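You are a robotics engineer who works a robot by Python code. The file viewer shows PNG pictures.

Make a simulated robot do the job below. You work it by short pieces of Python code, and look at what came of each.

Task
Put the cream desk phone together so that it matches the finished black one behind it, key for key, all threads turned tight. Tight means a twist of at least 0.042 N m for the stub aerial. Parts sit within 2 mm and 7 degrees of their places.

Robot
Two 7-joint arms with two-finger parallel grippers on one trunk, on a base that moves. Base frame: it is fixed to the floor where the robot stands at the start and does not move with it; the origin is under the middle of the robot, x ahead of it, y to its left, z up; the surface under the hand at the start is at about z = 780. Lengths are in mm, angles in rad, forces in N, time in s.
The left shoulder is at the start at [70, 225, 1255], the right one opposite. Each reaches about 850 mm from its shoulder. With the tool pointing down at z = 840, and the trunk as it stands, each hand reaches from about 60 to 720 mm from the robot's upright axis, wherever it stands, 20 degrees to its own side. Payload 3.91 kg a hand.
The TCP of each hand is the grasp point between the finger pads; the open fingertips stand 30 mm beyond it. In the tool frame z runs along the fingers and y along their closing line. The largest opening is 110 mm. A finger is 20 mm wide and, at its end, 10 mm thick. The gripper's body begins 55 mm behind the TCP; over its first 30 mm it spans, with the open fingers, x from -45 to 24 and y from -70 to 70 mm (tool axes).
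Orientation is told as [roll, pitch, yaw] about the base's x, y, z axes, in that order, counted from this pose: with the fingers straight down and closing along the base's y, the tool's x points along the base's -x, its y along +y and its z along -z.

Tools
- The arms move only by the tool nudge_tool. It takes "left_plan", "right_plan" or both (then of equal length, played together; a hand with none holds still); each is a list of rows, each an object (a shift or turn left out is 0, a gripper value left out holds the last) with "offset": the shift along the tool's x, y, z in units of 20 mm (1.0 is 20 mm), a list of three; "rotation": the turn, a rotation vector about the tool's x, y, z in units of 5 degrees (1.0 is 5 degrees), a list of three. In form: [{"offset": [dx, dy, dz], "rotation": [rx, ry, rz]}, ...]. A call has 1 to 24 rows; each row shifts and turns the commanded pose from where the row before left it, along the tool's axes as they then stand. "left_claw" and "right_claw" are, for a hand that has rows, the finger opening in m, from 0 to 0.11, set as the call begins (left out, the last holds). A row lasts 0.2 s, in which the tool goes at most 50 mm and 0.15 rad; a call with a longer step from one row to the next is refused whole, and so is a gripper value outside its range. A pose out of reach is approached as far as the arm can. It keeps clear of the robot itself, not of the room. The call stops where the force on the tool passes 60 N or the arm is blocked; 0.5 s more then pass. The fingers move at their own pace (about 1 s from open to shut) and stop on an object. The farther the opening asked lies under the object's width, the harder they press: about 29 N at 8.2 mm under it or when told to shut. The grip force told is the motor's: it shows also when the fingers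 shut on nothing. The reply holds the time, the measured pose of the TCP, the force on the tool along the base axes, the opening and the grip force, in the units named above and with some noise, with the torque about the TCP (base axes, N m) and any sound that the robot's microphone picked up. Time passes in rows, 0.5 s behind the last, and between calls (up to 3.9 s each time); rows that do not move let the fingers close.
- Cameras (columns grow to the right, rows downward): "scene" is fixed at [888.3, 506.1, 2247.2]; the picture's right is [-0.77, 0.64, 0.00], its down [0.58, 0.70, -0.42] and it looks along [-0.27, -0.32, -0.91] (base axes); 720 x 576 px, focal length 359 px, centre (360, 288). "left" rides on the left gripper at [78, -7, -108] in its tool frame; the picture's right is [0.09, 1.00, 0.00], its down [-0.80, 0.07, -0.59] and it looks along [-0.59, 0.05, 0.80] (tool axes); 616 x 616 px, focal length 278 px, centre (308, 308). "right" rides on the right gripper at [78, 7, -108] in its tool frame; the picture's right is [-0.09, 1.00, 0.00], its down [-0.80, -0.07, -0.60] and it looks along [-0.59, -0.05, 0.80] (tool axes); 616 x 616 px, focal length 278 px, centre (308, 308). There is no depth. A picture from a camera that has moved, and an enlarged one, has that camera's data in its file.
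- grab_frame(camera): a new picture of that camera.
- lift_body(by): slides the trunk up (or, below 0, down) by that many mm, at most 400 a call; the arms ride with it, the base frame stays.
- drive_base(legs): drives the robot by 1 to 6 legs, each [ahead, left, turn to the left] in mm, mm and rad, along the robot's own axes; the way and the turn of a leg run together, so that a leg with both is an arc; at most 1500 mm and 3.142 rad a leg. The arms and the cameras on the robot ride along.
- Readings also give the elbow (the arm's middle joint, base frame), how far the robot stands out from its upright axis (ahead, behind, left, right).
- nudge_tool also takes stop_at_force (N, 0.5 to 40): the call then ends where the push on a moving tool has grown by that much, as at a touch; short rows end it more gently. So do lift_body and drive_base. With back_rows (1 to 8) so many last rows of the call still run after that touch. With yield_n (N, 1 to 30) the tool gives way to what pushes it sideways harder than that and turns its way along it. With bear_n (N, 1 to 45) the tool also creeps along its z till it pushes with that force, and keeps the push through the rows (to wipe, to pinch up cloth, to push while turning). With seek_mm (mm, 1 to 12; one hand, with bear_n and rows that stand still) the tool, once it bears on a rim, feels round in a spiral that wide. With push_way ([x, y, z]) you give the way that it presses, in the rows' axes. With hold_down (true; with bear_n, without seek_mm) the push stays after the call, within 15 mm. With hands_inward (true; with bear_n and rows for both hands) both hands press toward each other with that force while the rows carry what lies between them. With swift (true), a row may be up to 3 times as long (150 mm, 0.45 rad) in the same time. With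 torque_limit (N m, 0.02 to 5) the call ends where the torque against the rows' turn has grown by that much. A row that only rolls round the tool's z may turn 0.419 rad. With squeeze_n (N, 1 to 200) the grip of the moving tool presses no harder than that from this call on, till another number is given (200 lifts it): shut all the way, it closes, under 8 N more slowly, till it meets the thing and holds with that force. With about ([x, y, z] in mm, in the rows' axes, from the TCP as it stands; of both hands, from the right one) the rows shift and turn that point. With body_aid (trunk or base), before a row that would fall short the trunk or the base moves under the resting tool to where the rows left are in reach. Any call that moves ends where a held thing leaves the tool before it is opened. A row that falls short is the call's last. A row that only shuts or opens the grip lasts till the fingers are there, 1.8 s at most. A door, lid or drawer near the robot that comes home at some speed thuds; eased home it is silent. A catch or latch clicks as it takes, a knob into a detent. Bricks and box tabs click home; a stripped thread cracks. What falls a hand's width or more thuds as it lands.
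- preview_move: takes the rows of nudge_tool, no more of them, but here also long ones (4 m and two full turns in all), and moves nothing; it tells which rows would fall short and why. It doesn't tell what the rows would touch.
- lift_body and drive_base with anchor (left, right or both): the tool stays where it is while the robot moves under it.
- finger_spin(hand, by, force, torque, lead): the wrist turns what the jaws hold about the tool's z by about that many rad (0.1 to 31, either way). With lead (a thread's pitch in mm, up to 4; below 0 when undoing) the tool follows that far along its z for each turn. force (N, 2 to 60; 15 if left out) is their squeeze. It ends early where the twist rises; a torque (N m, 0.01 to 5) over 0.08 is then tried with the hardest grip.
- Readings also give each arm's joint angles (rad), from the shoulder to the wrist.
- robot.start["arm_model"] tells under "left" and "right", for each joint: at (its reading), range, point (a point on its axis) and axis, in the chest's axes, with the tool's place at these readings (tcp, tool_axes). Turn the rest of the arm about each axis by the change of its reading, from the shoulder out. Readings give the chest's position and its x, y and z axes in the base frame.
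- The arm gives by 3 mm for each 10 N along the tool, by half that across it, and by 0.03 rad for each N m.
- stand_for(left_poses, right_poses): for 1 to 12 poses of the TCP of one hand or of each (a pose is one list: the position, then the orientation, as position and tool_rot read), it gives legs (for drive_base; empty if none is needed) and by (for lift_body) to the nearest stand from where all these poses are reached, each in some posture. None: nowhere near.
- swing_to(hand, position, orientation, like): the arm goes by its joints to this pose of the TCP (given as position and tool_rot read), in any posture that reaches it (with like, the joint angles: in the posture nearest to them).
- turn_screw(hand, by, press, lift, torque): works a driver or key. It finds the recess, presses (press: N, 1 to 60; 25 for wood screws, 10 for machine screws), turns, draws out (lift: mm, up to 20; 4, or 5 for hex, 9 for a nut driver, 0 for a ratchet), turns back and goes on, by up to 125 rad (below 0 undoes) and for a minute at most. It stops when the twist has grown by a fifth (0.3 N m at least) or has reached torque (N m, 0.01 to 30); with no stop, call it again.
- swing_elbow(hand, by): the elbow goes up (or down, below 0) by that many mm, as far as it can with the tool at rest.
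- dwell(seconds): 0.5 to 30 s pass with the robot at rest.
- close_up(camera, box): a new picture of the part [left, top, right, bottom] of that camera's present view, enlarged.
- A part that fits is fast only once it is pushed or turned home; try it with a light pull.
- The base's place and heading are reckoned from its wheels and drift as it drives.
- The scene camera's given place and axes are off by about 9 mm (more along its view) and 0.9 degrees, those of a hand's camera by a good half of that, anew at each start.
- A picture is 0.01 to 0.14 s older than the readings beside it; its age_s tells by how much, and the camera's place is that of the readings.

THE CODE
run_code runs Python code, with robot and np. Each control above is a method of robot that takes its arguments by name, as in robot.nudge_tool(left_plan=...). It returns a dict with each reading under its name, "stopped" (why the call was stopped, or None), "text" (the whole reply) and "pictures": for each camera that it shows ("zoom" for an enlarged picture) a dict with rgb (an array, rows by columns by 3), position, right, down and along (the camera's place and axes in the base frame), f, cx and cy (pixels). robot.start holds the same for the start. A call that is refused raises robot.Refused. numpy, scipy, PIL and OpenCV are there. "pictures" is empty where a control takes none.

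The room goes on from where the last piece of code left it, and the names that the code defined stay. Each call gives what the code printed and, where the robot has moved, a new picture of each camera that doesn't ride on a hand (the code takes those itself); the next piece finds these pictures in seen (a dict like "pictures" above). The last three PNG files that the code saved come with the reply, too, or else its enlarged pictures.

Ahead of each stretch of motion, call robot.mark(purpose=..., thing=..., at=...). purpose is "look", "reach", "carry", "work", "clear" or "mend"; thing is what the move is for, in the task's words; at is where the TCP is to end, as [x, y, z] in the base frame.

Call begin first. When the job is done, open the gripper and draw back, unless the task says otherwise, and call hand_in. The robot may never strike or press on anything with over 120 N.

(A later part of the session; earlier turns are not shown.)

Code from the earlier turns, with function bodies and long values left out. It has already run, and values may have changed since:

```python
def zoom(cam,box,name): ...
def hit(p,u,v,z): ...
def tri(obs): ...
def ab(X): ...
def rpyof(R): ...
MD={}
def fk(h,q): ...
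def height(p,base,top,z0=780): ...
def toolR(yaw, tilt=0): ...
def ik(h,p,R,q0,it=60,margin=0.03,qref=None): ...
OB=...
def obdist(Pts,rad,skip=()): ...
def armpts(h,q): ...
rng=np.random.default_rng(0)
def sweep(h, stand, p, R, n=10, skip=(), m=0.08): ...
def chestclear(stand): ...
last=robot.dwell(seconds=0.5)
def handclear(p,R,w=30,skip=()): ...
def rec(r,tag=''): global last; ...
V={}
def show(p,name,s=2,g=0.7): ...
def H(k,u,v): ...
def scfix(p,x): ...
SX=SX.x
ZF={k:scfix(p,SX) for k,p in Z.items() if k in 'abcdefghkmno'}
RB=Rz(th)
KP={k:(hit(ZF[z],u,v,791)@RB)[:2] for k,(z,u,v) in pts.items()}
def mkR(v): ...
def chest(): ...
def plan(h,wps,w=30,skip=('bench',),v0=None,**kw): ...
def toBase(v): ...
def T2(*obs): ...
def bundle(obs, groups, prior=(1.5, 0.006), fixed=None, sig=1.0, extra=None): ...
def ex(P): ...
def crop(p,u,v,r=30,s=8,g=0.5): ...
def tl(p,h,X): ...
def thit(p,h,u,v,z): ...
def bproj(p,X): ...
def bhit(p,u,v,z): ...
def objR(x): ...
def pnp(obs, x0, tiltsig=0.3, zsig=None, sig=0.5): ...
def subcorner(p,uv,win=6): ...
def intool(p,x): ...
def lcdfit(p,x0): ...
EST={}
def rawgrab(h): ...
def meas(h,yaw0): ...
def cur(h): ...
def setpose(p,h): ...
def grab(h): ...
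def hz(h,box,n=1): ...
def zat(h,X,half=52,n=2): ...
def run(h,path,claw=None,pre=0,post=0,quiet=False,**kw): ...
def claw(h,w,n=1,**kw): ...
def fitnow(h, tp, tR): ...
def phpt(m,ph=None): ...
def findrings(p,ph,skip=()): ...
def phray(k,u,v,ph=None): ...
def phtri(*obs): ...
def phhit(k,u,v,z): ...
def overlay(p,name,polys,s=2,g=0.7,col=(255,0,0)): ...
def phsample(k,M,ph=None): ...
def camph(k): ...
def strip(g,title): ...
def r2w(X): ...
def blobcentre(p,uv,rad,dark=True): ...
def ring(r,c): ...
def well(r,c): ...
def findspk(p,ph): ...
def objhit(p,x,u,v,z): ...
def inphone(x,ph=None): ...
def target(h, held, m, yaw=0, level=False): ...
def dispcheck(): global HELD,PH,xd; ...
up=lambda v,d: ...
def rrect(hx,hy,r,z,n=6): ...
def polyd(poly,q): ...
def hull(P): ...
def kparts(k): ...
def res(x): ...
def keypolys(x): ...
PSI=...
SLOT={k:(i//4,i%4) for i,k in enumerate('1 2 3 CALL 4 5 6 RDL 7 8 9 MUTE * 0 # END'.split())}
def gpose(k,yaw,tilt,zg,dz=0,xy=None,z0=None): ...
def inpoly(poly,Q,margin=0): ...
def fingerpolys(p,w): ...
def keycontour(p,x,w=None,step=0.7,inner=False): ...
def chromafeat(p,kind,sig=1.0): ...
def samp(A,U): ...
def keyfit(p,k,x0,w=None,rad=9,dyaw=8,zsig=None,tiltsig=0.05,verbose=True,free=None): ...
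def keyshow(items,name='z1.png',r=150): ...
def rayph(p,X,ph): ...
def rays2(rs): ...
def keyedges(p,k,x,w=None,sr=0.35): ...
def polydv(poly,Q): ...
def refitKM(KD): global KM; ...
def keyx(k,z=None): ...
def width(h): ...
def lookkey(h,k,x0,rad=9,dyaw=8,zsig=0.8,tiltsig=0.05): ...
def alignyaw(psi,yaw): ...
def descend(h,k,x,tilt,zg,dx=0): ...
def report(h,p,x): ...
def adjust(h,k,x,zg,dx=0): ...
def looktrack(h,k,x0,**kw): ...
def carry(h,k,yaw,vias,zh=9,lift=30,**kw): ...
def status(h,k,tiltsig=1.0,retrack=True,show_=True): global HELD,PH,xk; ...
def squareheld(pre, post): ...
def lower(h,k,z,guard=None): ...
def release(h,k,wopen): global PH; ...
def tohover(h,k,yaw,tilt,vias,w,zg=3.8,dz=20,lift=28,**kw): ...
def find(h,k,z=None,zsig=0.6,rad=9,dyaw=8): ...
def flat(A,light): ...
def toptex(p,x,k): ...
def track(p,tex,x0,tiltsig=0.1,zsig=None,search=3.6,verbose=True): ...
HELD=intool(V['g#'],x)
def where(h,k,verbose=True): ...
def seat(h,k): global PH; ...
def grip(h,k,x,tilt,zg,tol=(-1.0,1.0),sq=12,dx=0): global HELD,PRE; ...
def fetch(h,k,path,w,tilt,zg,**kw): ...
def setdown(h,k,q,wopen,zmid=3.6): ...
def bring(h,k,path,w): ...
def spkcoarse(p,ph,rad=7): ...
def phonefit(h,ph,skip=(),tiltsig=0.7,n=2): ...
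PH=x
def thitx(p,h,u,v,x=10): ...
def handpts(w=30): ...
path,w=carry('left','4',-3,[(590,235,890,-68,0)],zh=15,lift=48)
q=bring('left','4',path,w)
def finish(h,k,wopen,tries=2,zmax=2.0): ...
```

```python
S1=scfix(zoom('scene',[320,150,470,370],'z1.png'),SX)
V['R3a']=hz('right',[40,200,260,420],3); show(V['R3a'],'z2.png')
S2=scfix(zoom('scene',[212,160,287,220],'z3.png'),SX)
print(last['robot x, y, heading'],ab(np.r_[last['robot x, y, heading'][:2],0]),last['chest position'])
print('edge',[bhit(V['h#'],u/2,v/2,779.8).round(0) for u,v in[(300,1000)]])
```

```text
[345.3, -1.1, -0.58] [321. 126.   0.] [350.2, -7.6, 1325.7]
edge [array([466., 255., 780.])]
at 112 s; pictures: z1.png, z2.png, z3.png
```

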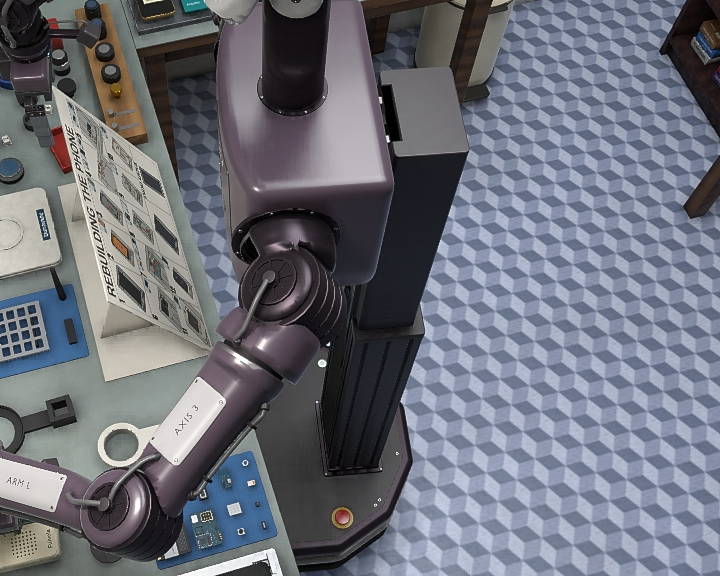

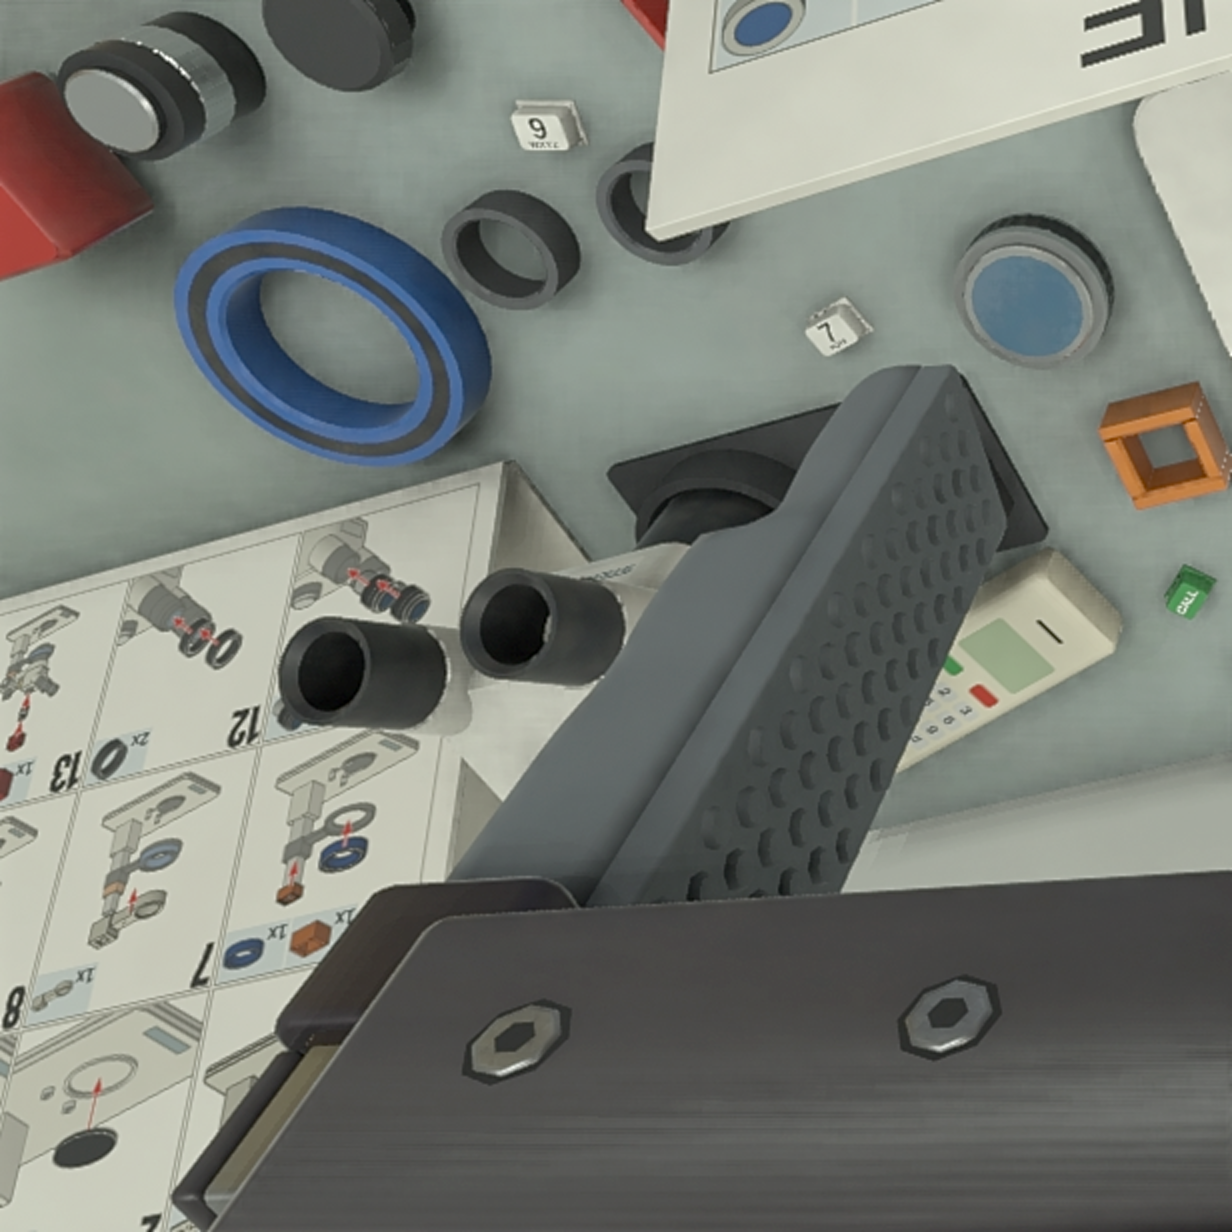

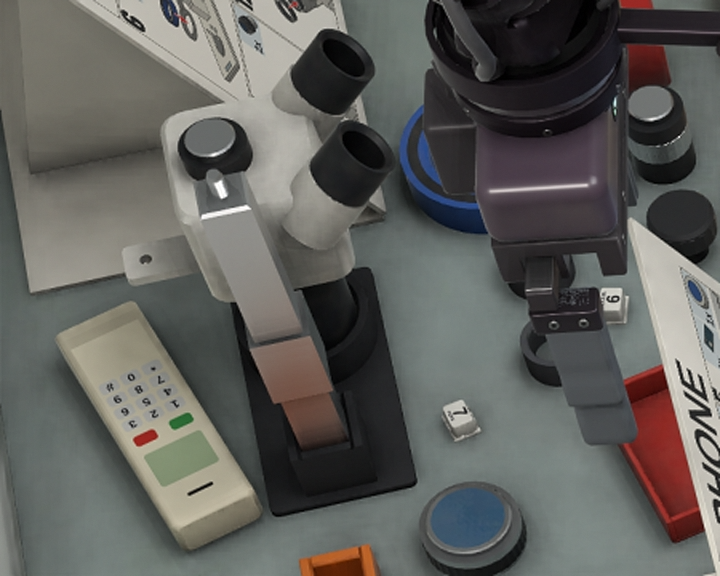

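```python
def T3(*obs): X,e=tri(obs); return ab(X),e
print('eyep1',T3(H('R3a',510,625),(S2,366,148)),'eyep2',T3(H('R3a',328,672),(S2,347,55)))
print('mic base',[ab(hit(S2,u,v,786)) for u,v in[(272,512),(416,481),(371,268)]],[ab(hit(*H('R3a',u,v),786)) for u,v in[(612,468),(1047,535),(962,374)]])
print('post foot',[ab(hit(S2,u,v,786)) for u,v in[(298,497),(378,481)]],'post top',height(S2,(303,496),(200,219),786))
for z in(900,930,960): print(z,'sleeve',[ab(hit(S2,u,v,z)) for u,v in[(250,347),(316,333)]],'arm top',[ab(hit(S2,u,v,z)) for u,v in[(199,219),(252,208)]],'head',[ab(hit(S2,u,v,z)) for u,v in[(172,125),(270,98),(225,297),(345,265)]])
print('handset',T3(H('R3a',1049,631),(S2,199,490)),T3(H('R3a',985,696),(S2,146,438)),[ab(hit(S2,u,v,802)) for u,v in[(57,340),(140,303),(260,515),(180,545)]])
print('keys',T3(H('R3a',828,335),(S2,459,413)),T3(H('R3a',540,133),(S2,613,300)),T3(H('R3a',1186,600),(ZF['a'],138,102)))
print([ (n,ab(hit(*H('R3a',u,v),789.5))) for n,u,v in[('7',828,335),('9',540,133),('CALL',1186,600)]])
```

```text
eyep1 (array([ 762., -490.,  935.]), [2.4, 2.4]) eyep2 (array([ 761., -549.,  939.]), [1.9, 1.9])
mic base [array([ 862., -405.,  786.]), array([ 788., -405.,  786.]), array([ 787., -552.,  786.])] [array([ 786., -555.,  786.]), array([ 860., -411.,  786.]), array([ 787., -409.,  786.])]
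post foot [array([ 848., -411.,  786.]), array([ 806., -410.,  786.])] post top (array([ 845., -411.,  786.]), array([ 837., -412.,  988.]))
900 sleeve [array([ 839., -411.,  900.]), array([ 807., -411.,  900.])] arm top [array([ 852., -499.,  900.]), array([ 826., -499.,  900.])] head [array([ 857., -564.,  900.]), array([ 807., -568.,  900.]), array([ 847., -446.,  900.]), array([ 787., -450.,  900.])]
930 sleeve [array([ 835., -384.,  930.]), array([ 803., -383.,  930.])] arm top [array([ 847., -469.,  930.]), array([ 821., -469.,  930.])] head [array([ 852., -533.,  930.]), array([ 803., -537.,  930.]), array([ 842., -417.,  930.]), array([ 784., -421.,  930.])]
960 sleeve [array([ 830., -356.,  960.]), array([ 799., -356.,  960.])] arm top [array([ 842., -440.,  960.]), array([ 817., -439.,  960.])] head [array([ 847., -502.,  960.]), array([ 799., -506.,  960.]), array([ 837., -389.,  960.]), array([ 780., -393.,  960.])]
handset (array([ 895., -424.,  795.]), [2.0, 2.0]) (array([ 916., -461.,  799.]), [2.1, 2.1]) [array([ 951., -533.,  802.]), array([ 906., -546.,  802.]), array([ 866., -391.,  802.]), array([ 907., -384.,  802.])]
keys (array([ 760., -449.,  780.]), [1.7, 1.7]) (array([ 668., -504.,  778.]), [1.5, 1.5]) (array([ 901., -369.,  787.]), [2.7, 2.7])
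[('7', array([ 758., -445.,  790.])), ('9', array([ 668., -497.,  790.])), ('CALL', array([ 902., -370.,  790.]))]
at 112 s; pictures: none, as the robot has not moved
```

```python
KP['7']=np.array([758.,-445]); KP['9']=np.array([668.,-497]); KP['CALL']=np.array([902.,-369]); KP['8']=np.array([948.,-358])
OB['micbase']=(786,862,-556,-409,788); OB['micpost']=(806,847,-455,-414,990); OB['michead']=(790,862,-575,-452,925); OB['micarm']=(812,845,-545,-414,990,900); OB['eyep2']=(748,800,-570,-483,948,895)
def wpose(k,yaw,tilt,dz=0): return gpose(k,yaw,tilt,4,dz,xy=phpt(well(*SLOT[k]))[:2],z0=809.5)
PR={'RDL':gpose('RDL',27,13,3.5),'RDLw':wpose('RDL',267,13),'*':gpose('*',-11,16,3.3),'*w':wpose('*',177,16),'7':gpose('7',-20,9,3.5),'7w':wpose('7',177,9),'9':gpose('9',-16,0,4),'9w':wpose('9',177,0),'8':gpose('8',-10,12,3.5),'8w':wpose('8',267,12),'C':gpose('CALL',-58,0,6),'Cw':wpose('CALL',87,0),'plate':np.array([878,-20,832,90,0,0.]),'platew':np.array([934,275,846,87,0,0.])}
PL={'5':gpose('5',17,0,6),'6':gpose('6',-23,0,6),'0':gpose('0',-19,0,6),'6w':wpose('6',-183,0),'5w':wpose('5',-3,0)}
def best(h,st_,v,n=10):
    o=sweep(h,st_,v[:3],mkR(v),n=n,m=0.12); o=[x for x in o if abs(x[1][2])>1.2 and x[1][1]<1.6 and x[2][2]>1170]
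    if not o: return '--'
    x=min(o,key=lambda x:abs(abs(x[1][2])-1.9)); return f'{x[1][3]:.1f}/{x[1][6]:.1f}'
for st_ in [(440,120,15,1325),(455,130,15,1325),(455,110,20,1325),(470,130,15,1325),(470,130,10,1325),(455,150,20,1325)]:
    print(st_,'chest',chestclear(st_)[:2],' '.join(f'{k}:{best("right",st_,v)}' for k,v in PR.items()),'| L',' '.join(f'{k}:{best("left",st_,v)}' for k,v in PL.items()))
print({k:handclear(v[:3],mkR(v),24,('bench','cream'))[:2] for k,v in PR.items()})
```

```text
(440, 120, 15, 1325) chest (25.7, 'card11') RDL:1.5/2.1 RDLw:-- *:1.6/2.8 *w:0.6/-0.3 7:-- 7w:0.9/0.0 9:1.4/2.2 9w:1.2/-0.0 8:1.2/-2.5 8w:-- C:1.2/2.8 Cw:1.2/1.7 plate:1.7/1.1 platew:0.7/1.2 | L 5:1.0/2.1 6:1.5/1.6 0:1.7/2.5 6w:1.2/-1.0 5w:1.2/2.1
(455, 130, 15, 1325) chest (11.8, 'card11') RDL:1.6/2.1 RDLw:-- *:1.7/2.7 *w:1.0/0.1 7:1.4/3.0 7w:1.0/0.1 9:-- 9w:1.3/0.0 8:1.2/-2.4 8w:-- C:1.3/2.8 Cw:1.3/1.6 plate:1.8/1.2 platew:0.8/1.1 | L 5:1.1/2.5 6:-- 0:1.7/2.3 6w:1.4/-0.6 5w:1.3/2.2
(455, 110, 20, 1325) chest (4.3, 'card11') RDL:1.7/2.1 RDLw:1.0/-1.6 *:1.7/2.7 *w:0.8/-0.3 7:1.6/2.4 7w:0.9/-0.1 9:-- 9w:1.3/-0.0 8:1.4/-3.0 8w:0.8/-1.6 C:1.4/2.9 Cw:1.3/1.5 plate:1.9/1.2 platew:0.9/1.3 | L 5:0.9/2.1 6:1.5/1.3 0:1.6/2.2 6w:-- 5w:1.3/2.4
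(470, 130, 15, 1325) chest (-1.0, 'card11') RDL:1.6/2.0 RDLw:1.2/-1.3 *:1.7/2.9 *w:0.8/-0.3 7:1.5/2.4 7w:1.0/-0.1 9:1.3/2.3 9w:-- 8:1.3/-2.6 8w:-- C:1.2/-1.8 Cw:1.3/1.4 plate:1.9/1.2 platew:1.0/1.4 | L 5:-- 6:1.7/1.8 0:-- 6w:1.4/-0.8 5w:1.5/2.5
(470, 130, 10, 1325) chest (7.1, 'card11') RDL:-- RDLw:0.9/-1.7 *:1.7/2.6 *w:-- 7:1.4/-2.9 7w:0.8/-0.2 9:1.2/-3.1 9w:1.3/0.3 8:-- 8w:-- C:1.2/2.7 Cw:1.2/1.4 plate:1.8/1.2 platew:0.8/1.1 | L 5:1.3/2.6 6:1.7/1.8 0:1.8/2.4 6w:1.5/-0.7 5w:1.5/2.4
(455, 150, 20, 1325) chest (4.3, 'card11') RDL:1.7/2.1 RDLw:1.2/-1.6 *:1.7/2.8 *w:1.1/-0.2 7:1.3/-2.9 7w:1.2/-0.0 9:1.2/2.3 9w:1.4/0.0 8:1.3/2.0 8w:1.1/-1.4 C:1.1/-2.0 Cw:1.4/1.5 plate:1.8/0.9 platew:-- | L 5:1.0/2.4 6:1.6/1.9 0:1.6/2.3 6w:1.2/-0.8 5w:1.2/2.1
{'RDL': (14.2, 'ringB'), 'RDLw': (38.2, 'ringB'), '*': (7.3, 'wall'), '*w': (9.3, 'wall'), '7': (-2.1, 'eyep2'), '7w': (5.9, 'wall'), '9': (1.3, 'eyep'), '9w': (31.0, 'wall'), '8': (14.2, 'wall'), '8w': (40.1, 'cradle'), 'C': (12.7, 'micpost'), 'Cw': (34.3, 'ringB'), 'plate': (52.0, 'wall'), 'platew': (-4.9, 'wall')}
at 112 s; pictures: none, as the robot has not moved
```

```python
Rs,ts=chest(); print(ts.round(0),np.degrees(np.arctan2(Rs[1,0],Rs[0,0])).round(1))
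q0=np.array(last['right_joint angles']); print(q0)
res_=[]
for px,py,pz,yw,tl in [(400,-235,-175,7,13),(400,-235,-100,7,13),(380,-300,-100,7,13),(420,-200,-175,7,13),(350,-300,-150,30,0),(400,-235,-175,60,0)]:
    R=toolR(yw,tl)
    for k in range(25):
        qq=np.array([rng.uniform(.5,2.6),rng.uniform(0.2,1.4),rng.uniform(0.5,2.5),1.8,rng.uniform(-1.3,1.3),0,rng.uniform(1,3)]); q,ok=ik('right',np.array([px,py,pz],float),R,qq,margin=0.1)
        if not ok or q[1]>1.5: continue
        T=[fk('right',q0+(q-q0)*t) for t in np.linspace(0,1,21)]; P=np.array([t[0] for t in T]); d=P[-1]-P[0]; u=np.clip((P-P[0])@d/(d@d),0,1); dev=np.linalg.norm(P-P[0]-u[:,None]*d,axis=1).max()
        res_.append((round(dev),round(P[:,2].min()),round(P[:,0].max()),(px,py,pz,yw),q.round(2).tolist()))
res_.sort(); 
for r_ in res_[:25:2]: print(r_)
```

```text
[ 328.  122. 1326.] -11.3
[-0.372  2.44   0.585  2.243 -1.03   0.611  2.841]
at 112 s; pictures: none, as the robot has not moved
```

```python
def allik(h,p,R,n=80,m=0.05):
    M=MD[h]; old=M['rng'].copy(); M['rng'][6]=[-9,9]; out=[]
    for k in range(n):
        q,ok=ik(h,np.array(p,float),R,old[:,0]+rng.random(7)*(old[:,1]-old[:,0]),margin=m)
        if ok: q[6]=(q[6]+np.pi)%(2*np.pi)-np.pi; out.append(q)
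    M['rng'][:]=old; return sorted(out,key=lambda q:q[0])
for tgt in [((400,-235,-175),7,13),((400,-235,-300),7,13)]:
    print(tgt)
    for q in allik('right',tgt[0],toolR(*tgt[1:]))[::2]: print(q.round(2),fk('right',q)[2][3].round(0))
```

```text
((400, -235, -175), 7, 13)
[-0.94  2.03  1.18  2.29 -1.42  0.13  2.6 ] [ 189. -486.   83.]
[-0.73  2.08  0.94  2.3  -1.3   0.18  2.62] [ 180. -479.  113.]
[-0.47  2.22  0.61  2.32 -1.08  0.24  2.67] [ 165. -456.  164.]
[-0.39  2.3   0.51  2.33 -0.97  0.27  2.69] [ 158. -442.  186.]
[-0.38  2.31  0.5   2.33 -0.96  0.27  2.69] [ 158. -440.  188.]
[-0.28  2.45  0.35  2.34 -0.78  0.31  2.74] [ 148. -410.  222.]
[-0.25  2.52  0.29  2.34 -0.7   0.33  2.76] [ 144. -395.  235.]
[ 2.2   1.11 -1.96  2.29 -1.42  0.13  2.6 ] [ 189. -486.   83.]
[ 2.22  1.11 -1.98  2.29 -1.41  0.14  2.6 ] [ 188. -485.   86.]
[ 2.24  1.11 -2.    2.29 -1.4   0.14  2.6 ] [ 188. -485.   88.]
[ 2.27  1.1  -2.04  2.29 -1.38  0.15  2.61] [ 186. -484.   92.]
[ 2.29  1.1  -2.06  2.29 -1.37  0.15  2.61] [ 186. -483.   94.]
[ 2.32  1.09 -2.09  2.29 -1.36  0.16  2.61] [ 185. -483.   98.]
[ 2.63  0.95 -2.47  2.32 -1.12  0.23  2.66] [ 168. -462.  154.]
((400, -235, -300), 7, 13)
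[-1.1   2.09  0.86  2.24 -1.07 -0.19  2.54] [ 216. -477.   63.]
[-0.89  2.23  0.59  2.25 -0.89 -0.13  2.6 ] [ 225. -455.  109.]
[-0.84  2.28  0.51  2.26 -0.83 -0.11  2.62] [ 228. -445.  125.]
[-0.81  2.32  0.46  2.26 -0.79 -0.1   2.64] [ 230. -437.  135.]
[-0.71  2.52  0.29  2.27 -0.58 -0.05  2.72] [ 239. -396.  177.]
[-0.71  2.52  0.29  2.27 -0.58 -0.05  2.72] [ 239. -396.  177.]
[-0.71  2.52  0.29  2.27 -0.58 -0.05  2.72] [ 239. -396.  177.]
[-0.12 -0.1   0.1   2.29 -0.08 -1.94 -0.17] [  50. -198. -299.]
[-0.12  0.12 -0.06  2.28  0.34 -1.95 -0.33] [  51. -261. -298.]
[-0.11 -0.15  0.14  2.29 -0.18 -1.94 -0.13] [  53. -183. -297.]
[-0.11  0.17 -0.1   2.28  0.42 -1.96 -0.37] [  54. -274. -296.]
[-0.11  0.17 -0.1   2.28  0.43 -1.96 -0.37] [  54. -274. -296.]
[-0.11  0.17 -0.1   2.28  0.43 -1.96 -0.37] [  54. -274. -296.]
[-0.11  0.17 -0.1   2.28  0.43 -1.96 -0.37] [  54. -274. -296.]
[-0.08 -0.27  0.23  2.28 -0.42 -1.96 -0.03] [  63. -148. -290.]
[-0.08 -0.27  0.23  2.28 -0.42 -1.96 -0.03] [  63. -148. -290.]
[ 1.28  1.15 -1.41  2.2  -1.41 -0.33  2.45] [ 200. -491.  -35.]
[ 1.29  1.15 -1.42  2.2  -1.41 -0.33  2.45] [ 200. -491.  -34.]
[ 1.29  1.15 -1.42  2.2  -1.41 -0.32  2.45] [ 200. -491.  -34.]
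[ 1.41  1.16 -1.55  2.21 -1.37 -0.3   2.46] [ 202. -491.  -21.]
[ 1.73  1.14 -1.91  2.22 -1.24 -0.25  2.5 ] [ 208. -489.   17.]
[ 1.97  1.08 -2.2   2.23 -1.11 -0.2   2.53] [ 214. -481.   52.]
[ 2.16  0.98 -2.43  2.25 -0.98 -0.16  2.57] [ 220. -467.   87.]
[ 2.19  0.96 -2.47  2.25 -0.96 -0.15  2.58] [ 222. -464.   94.]
[ 2.21  0.95 -2.5   2.25 -0.94 -0.14  2.59] [ 223. -461.   99.]
at 112 s; pictures: none, as the robot has not moved
```

```python
res_=[]
for px,py,pz,yw,tl in [(400,-235,-175,7,13),(400,-235,-240,7,13),(430,-235,-175,7,13),(380,-300,-175,7,13),(350,-300,-150,7,0),(450,-260,-150,7,13),(400,-235,-120,7,13),(330,-260,-170,7,13)]:
    for q in allik('right',(px,py,pz),toolR(yw,tl),n=60,m=0.12):
        if q[1]>1.5 or q[2]>-1 or abs(q[6])>2.95: continue
        T=[fk('right',q0+(q-q0)*t) for t in np.linspace(0,1,21)]; P=np.array([t[0] for t in T]); d=P[-1]-P[0]; u=np.clip((P-P[0])@d/(d@d),0,1); dev=np.linalg.norm(P-P[0]-u[:,None]*d,axis=1).max()
        cl=min(min(handclear(Rs@t[0]+ts,Rs@t[1],110)[0],obdist(armpts('right',q0+(q-q0)*s)[0]@Rs.T+ts,armpts('right',q0)[1])[0]) for t,s in zip(T,np.linspace(0,1,21)))
        res_.append((round(dev),round(cl),P.min(0).round().tolist(),P.max(0).round().tolist(),(px,py,pz,yw),q.round(2).tolist()))
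res_.sort(); seen_=set()
for r_ in res_:
    if r_[4] not in seen_: seen_.add(r_[4]); print(r_)
```

```text
(99, 95, [376.0, -330.0, -144.0], [400.0, -159.0, -108.0], (400, -235, -120, 7), [2.78, 0.92, -2.45, 2.28, -1.18, 0.41, 2.64])
(110, 69, [377.0, -347.0, -171.0], [450.0, -187.0, -112.0], (450, -260, -150, 7), [2.59, 0.93, -2.45, 2.11, -1.16, 0.31, 2.49])
(115, 60, [376.0, -336.0, -183.0], [400.0, -168.0, -117.0], (400, -235, -175, 7), [2.6, 0.97, -2.43, 2.31, -1.15, 0.22, 2.65])
(118, 61, [377.0, -337.0, -187.0], [430.0, -162.0, -117.0], (430, -235, -175, 7), [2.55, 0.9, -2.43, 2.2, -1.11, 0.24, 2.61])
(123, 14, [377.0, -343.0, -243.0], [400.0, -174.0, -126.0], (400, -235, -240, 7), [2.39, 0.99, -2.45, 2.3, -1.07, 0.02, 2.63])
at 112 s; pictures: none, as the robot has not moved
```

```python
v=cur('left'); park=np.array([734,343,1030,-30,0,0.])
path=plan('left',[up(v,35),park],w=22)
robot.mark(purpose='clear',thing='4 key',at=toBase(park))
r=run('left',path)
Rs,ts=chest(); pc=np.array([400,-235,-150.]); Rc=toolR(7,13); q,ok=ik('right',pc,Rc,[2.68,0.95,-2.44,2.3,-1.17,0.31,2.65],margin=0.12); print(q.round(2),ok)
Pb=RB@(Rs@pc+ts); Rb=RB@Rs@Rc
robot.mark(purpose='reach',thing='RDL key',at=[float(x) for x in Pb.round(1)])
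r=rec(robot.swing_to(hand='right',position=[float(x) for x in Pb],orientation=[float(x) for x in rpyof(Rb)],like=[float(x) for x in q])); print(r['text'])
EST['right']=meas('right',0); print(EST['right'].round(1))
```

```text
left: rows 8, ikfail [], arm (50.9, 'wall', 15)@1, hand (4.5, 'cream', 65)@0, self 195, end q [ 1.62  1.29 -1.74  2.19 -1.46 -0.06  2.14] elbow [ 591.  588. 1327.]
  preview: every row is in reach
  [left] t=116.6 stop=None est=[ 733.7  343.2 1028.6  -29.9   -0.1   -0. ] dev=[-0.4  0.3 -2.3  0.1 -0.1 -0. ] w=21.9 grip=0.0 F=[-0.8, 1.1, -0.7] q=[ 1.86  1.28 -1.98  2.22 -1.42 -0.01  2.16] elbow=[ 590.  588. 1334.] {"left joints allow a turn about the tool's z of": [5.061, -0.698]}
[ 2.69  0.95 -2.44  2.3  -1.17  0.31  2.65] True
t: 123.5
left_position: [809.4, 47.3, 1030.8]
left_tool_rot: [0.001, 0.002, -0.9]
left_force: [-0.7, 0.3, -0.5]
left_torque: [-0.02, -0.05, 0.0]
left_width: 21.9
left_finger_force: 0.0
left_joint angles: [1.866, 1.281, -1.97, 2.222, -1.428, -0.005, 2.168]
left_elbow: [765.5, 328.8, 1333.9]
right_position: [556.7, -421.0, 1165.7]
right_tool_rot: [-0.001, -0.223, -0.449]
right_force: [0.3, 0.2, -0.1]
right_torque: [0.01, -0.01, -0.02]
right_width: 109.9
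right_finger_force: 0.0
right_joint angles: [2.628, 1.005, -2.339, 2.318, -1.248, 0.291, 2.648]
right_elbow: [229.1, -490.8, 1458.5]
trunk travel left (down, up): [-811.0, 129.0]
robot x, y, heading: [345.3, -1.1, -0.58]
stands out: [435.0, 265.0, 579.0, 545.0]
chest position: [350.5, -5.7, 1315.7]
chest axes: [[0.8395, -0.5433, -0.003], [0.5433, 0.8395, -0.0002], [0.0026, -0.0015, 1.0]]
[ 672.7 -185.9 1165.2   -4.1   12.7   -0.1]
at 123 s; pictures: scene
```

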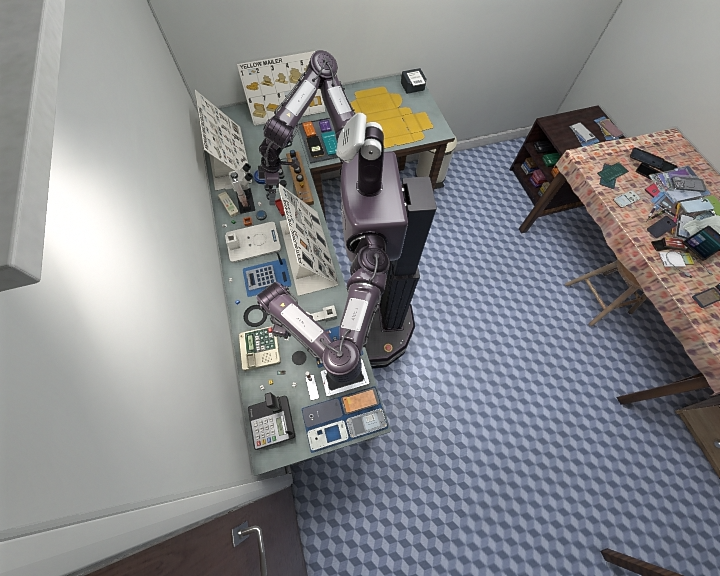

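```python
V['R4']=grab('right'); V['R4m']=zat('right',(830,-450,880),110,3); show(V['R4m'],'z1.png')
robot.mark(purpose='reach',thing='RDL key',at=toBase((901,56,1165)))
r=rec(robot.drive_base(legs=[[126.3,4.6,0.546]])); print(r['stopped'],r['robot x, y, heading'],ab(np.r_[r['robot x, y, heading'][:2],0]),r['chest position'],r['left_force'],r['right_force'])
EST['left']=meas('left',0); EST['right']=meas('right',27); print(EST)
V['R5']=grab('right'); V['L7']=grab('left'); show(V['R5'],'r.png'); show(V['L7'],'l.png')
```

```text
None [470.5, -38.9, -0.028] [452. 137.   0.] [472.8, -35.8, 1314.5] [0.1, -0.3, -1.0] [-0.5, -0.7, -0.4]
{'left': array([ 685.92470415,  540.24037526, 1029.40167755,    1.55065609,   -0.0794602 ,   -0.02940438]), 'right': array([ 908.55306789,   57.06271914, 1164.5969251 ,   27.21847691,   12.67843556,   -0.0542065 ])}
at 126 s; pictures: scene, z1.png, r.png, l.png
```

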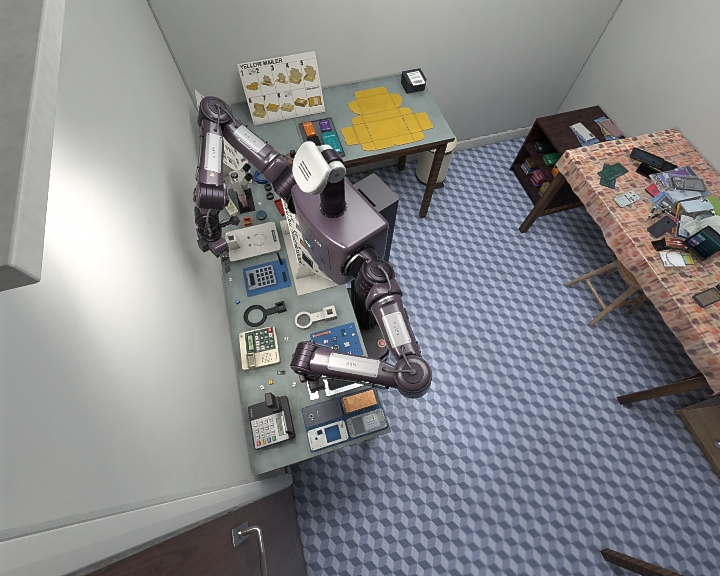

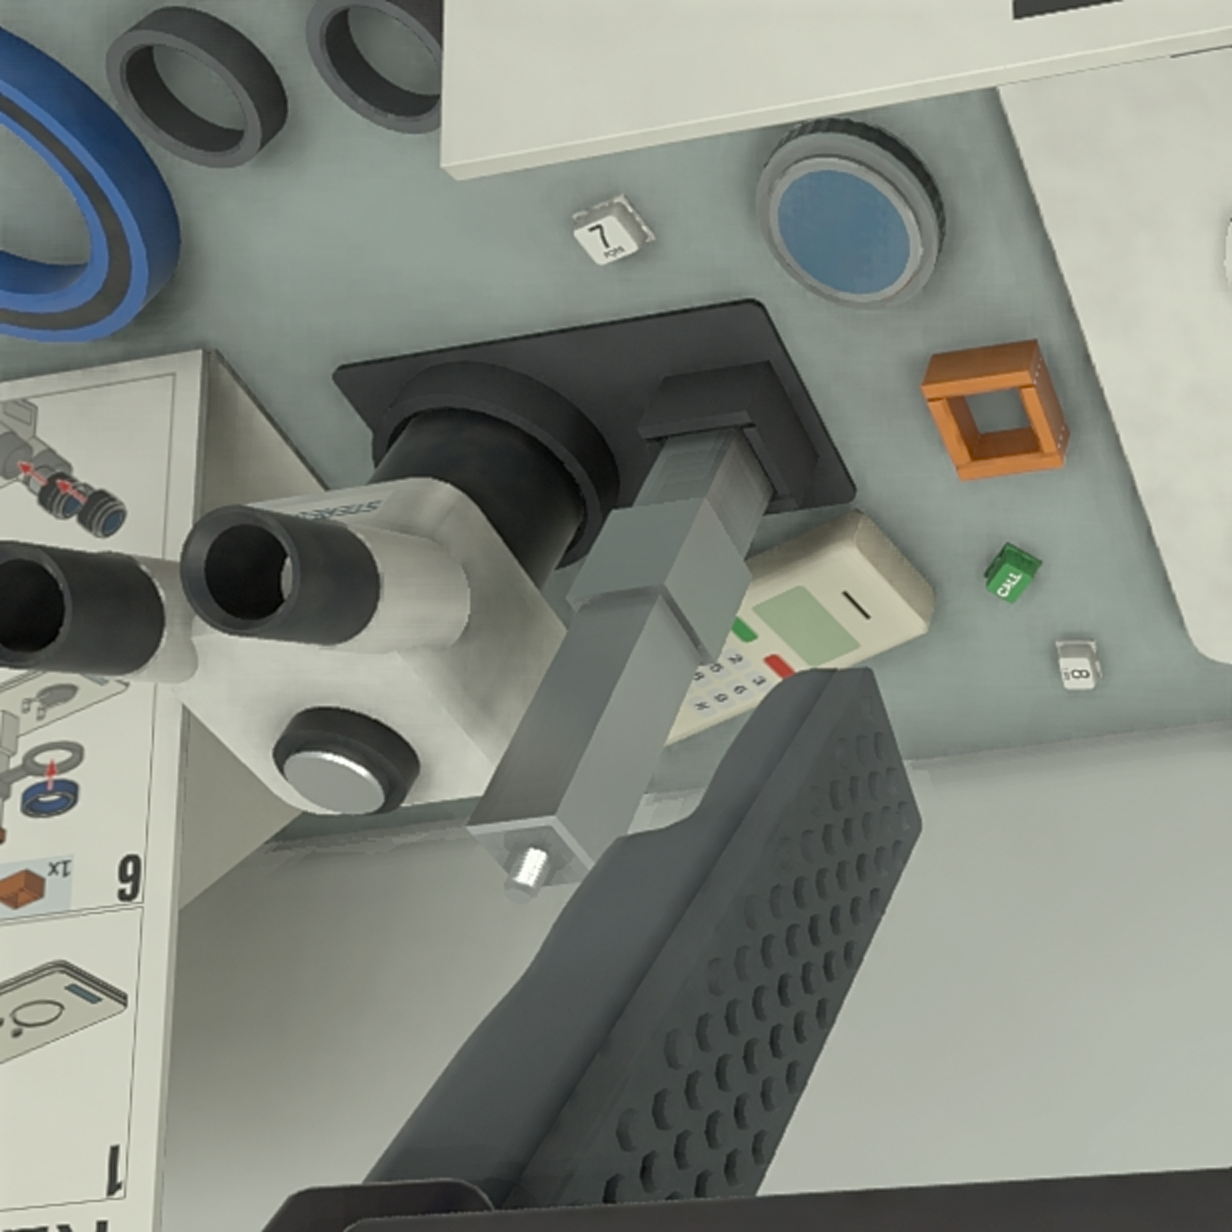

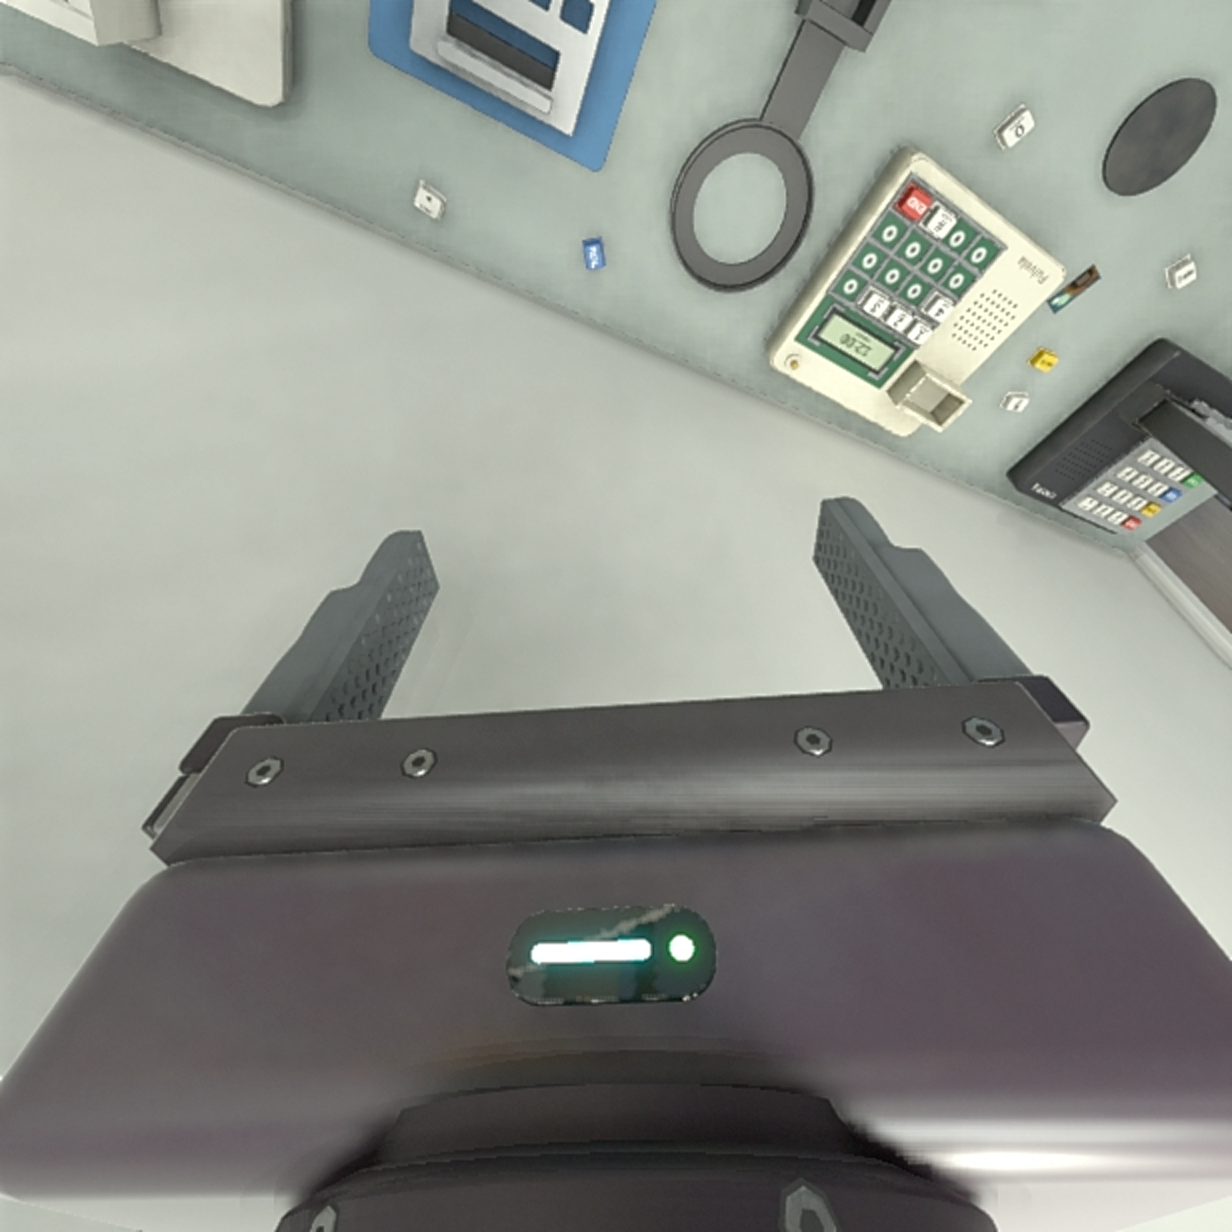

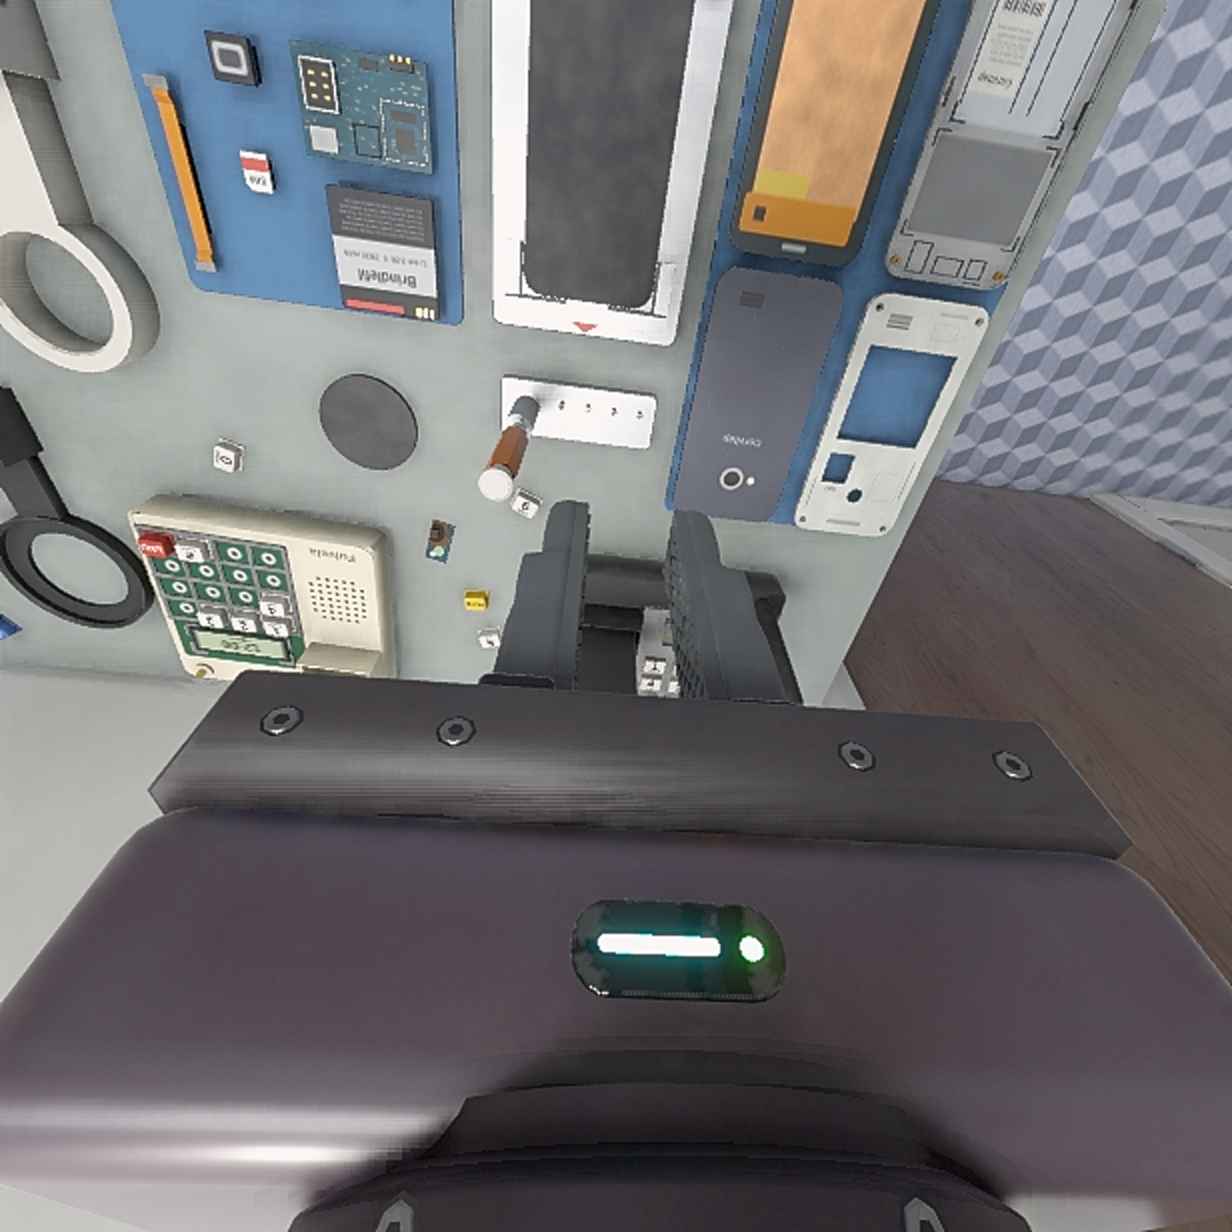

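```python
import inspect
show(V['R5'],'a.png'); show(V['L7'],'b.png')
```

```text
at 126 s; pictures: a.png, b.png
```

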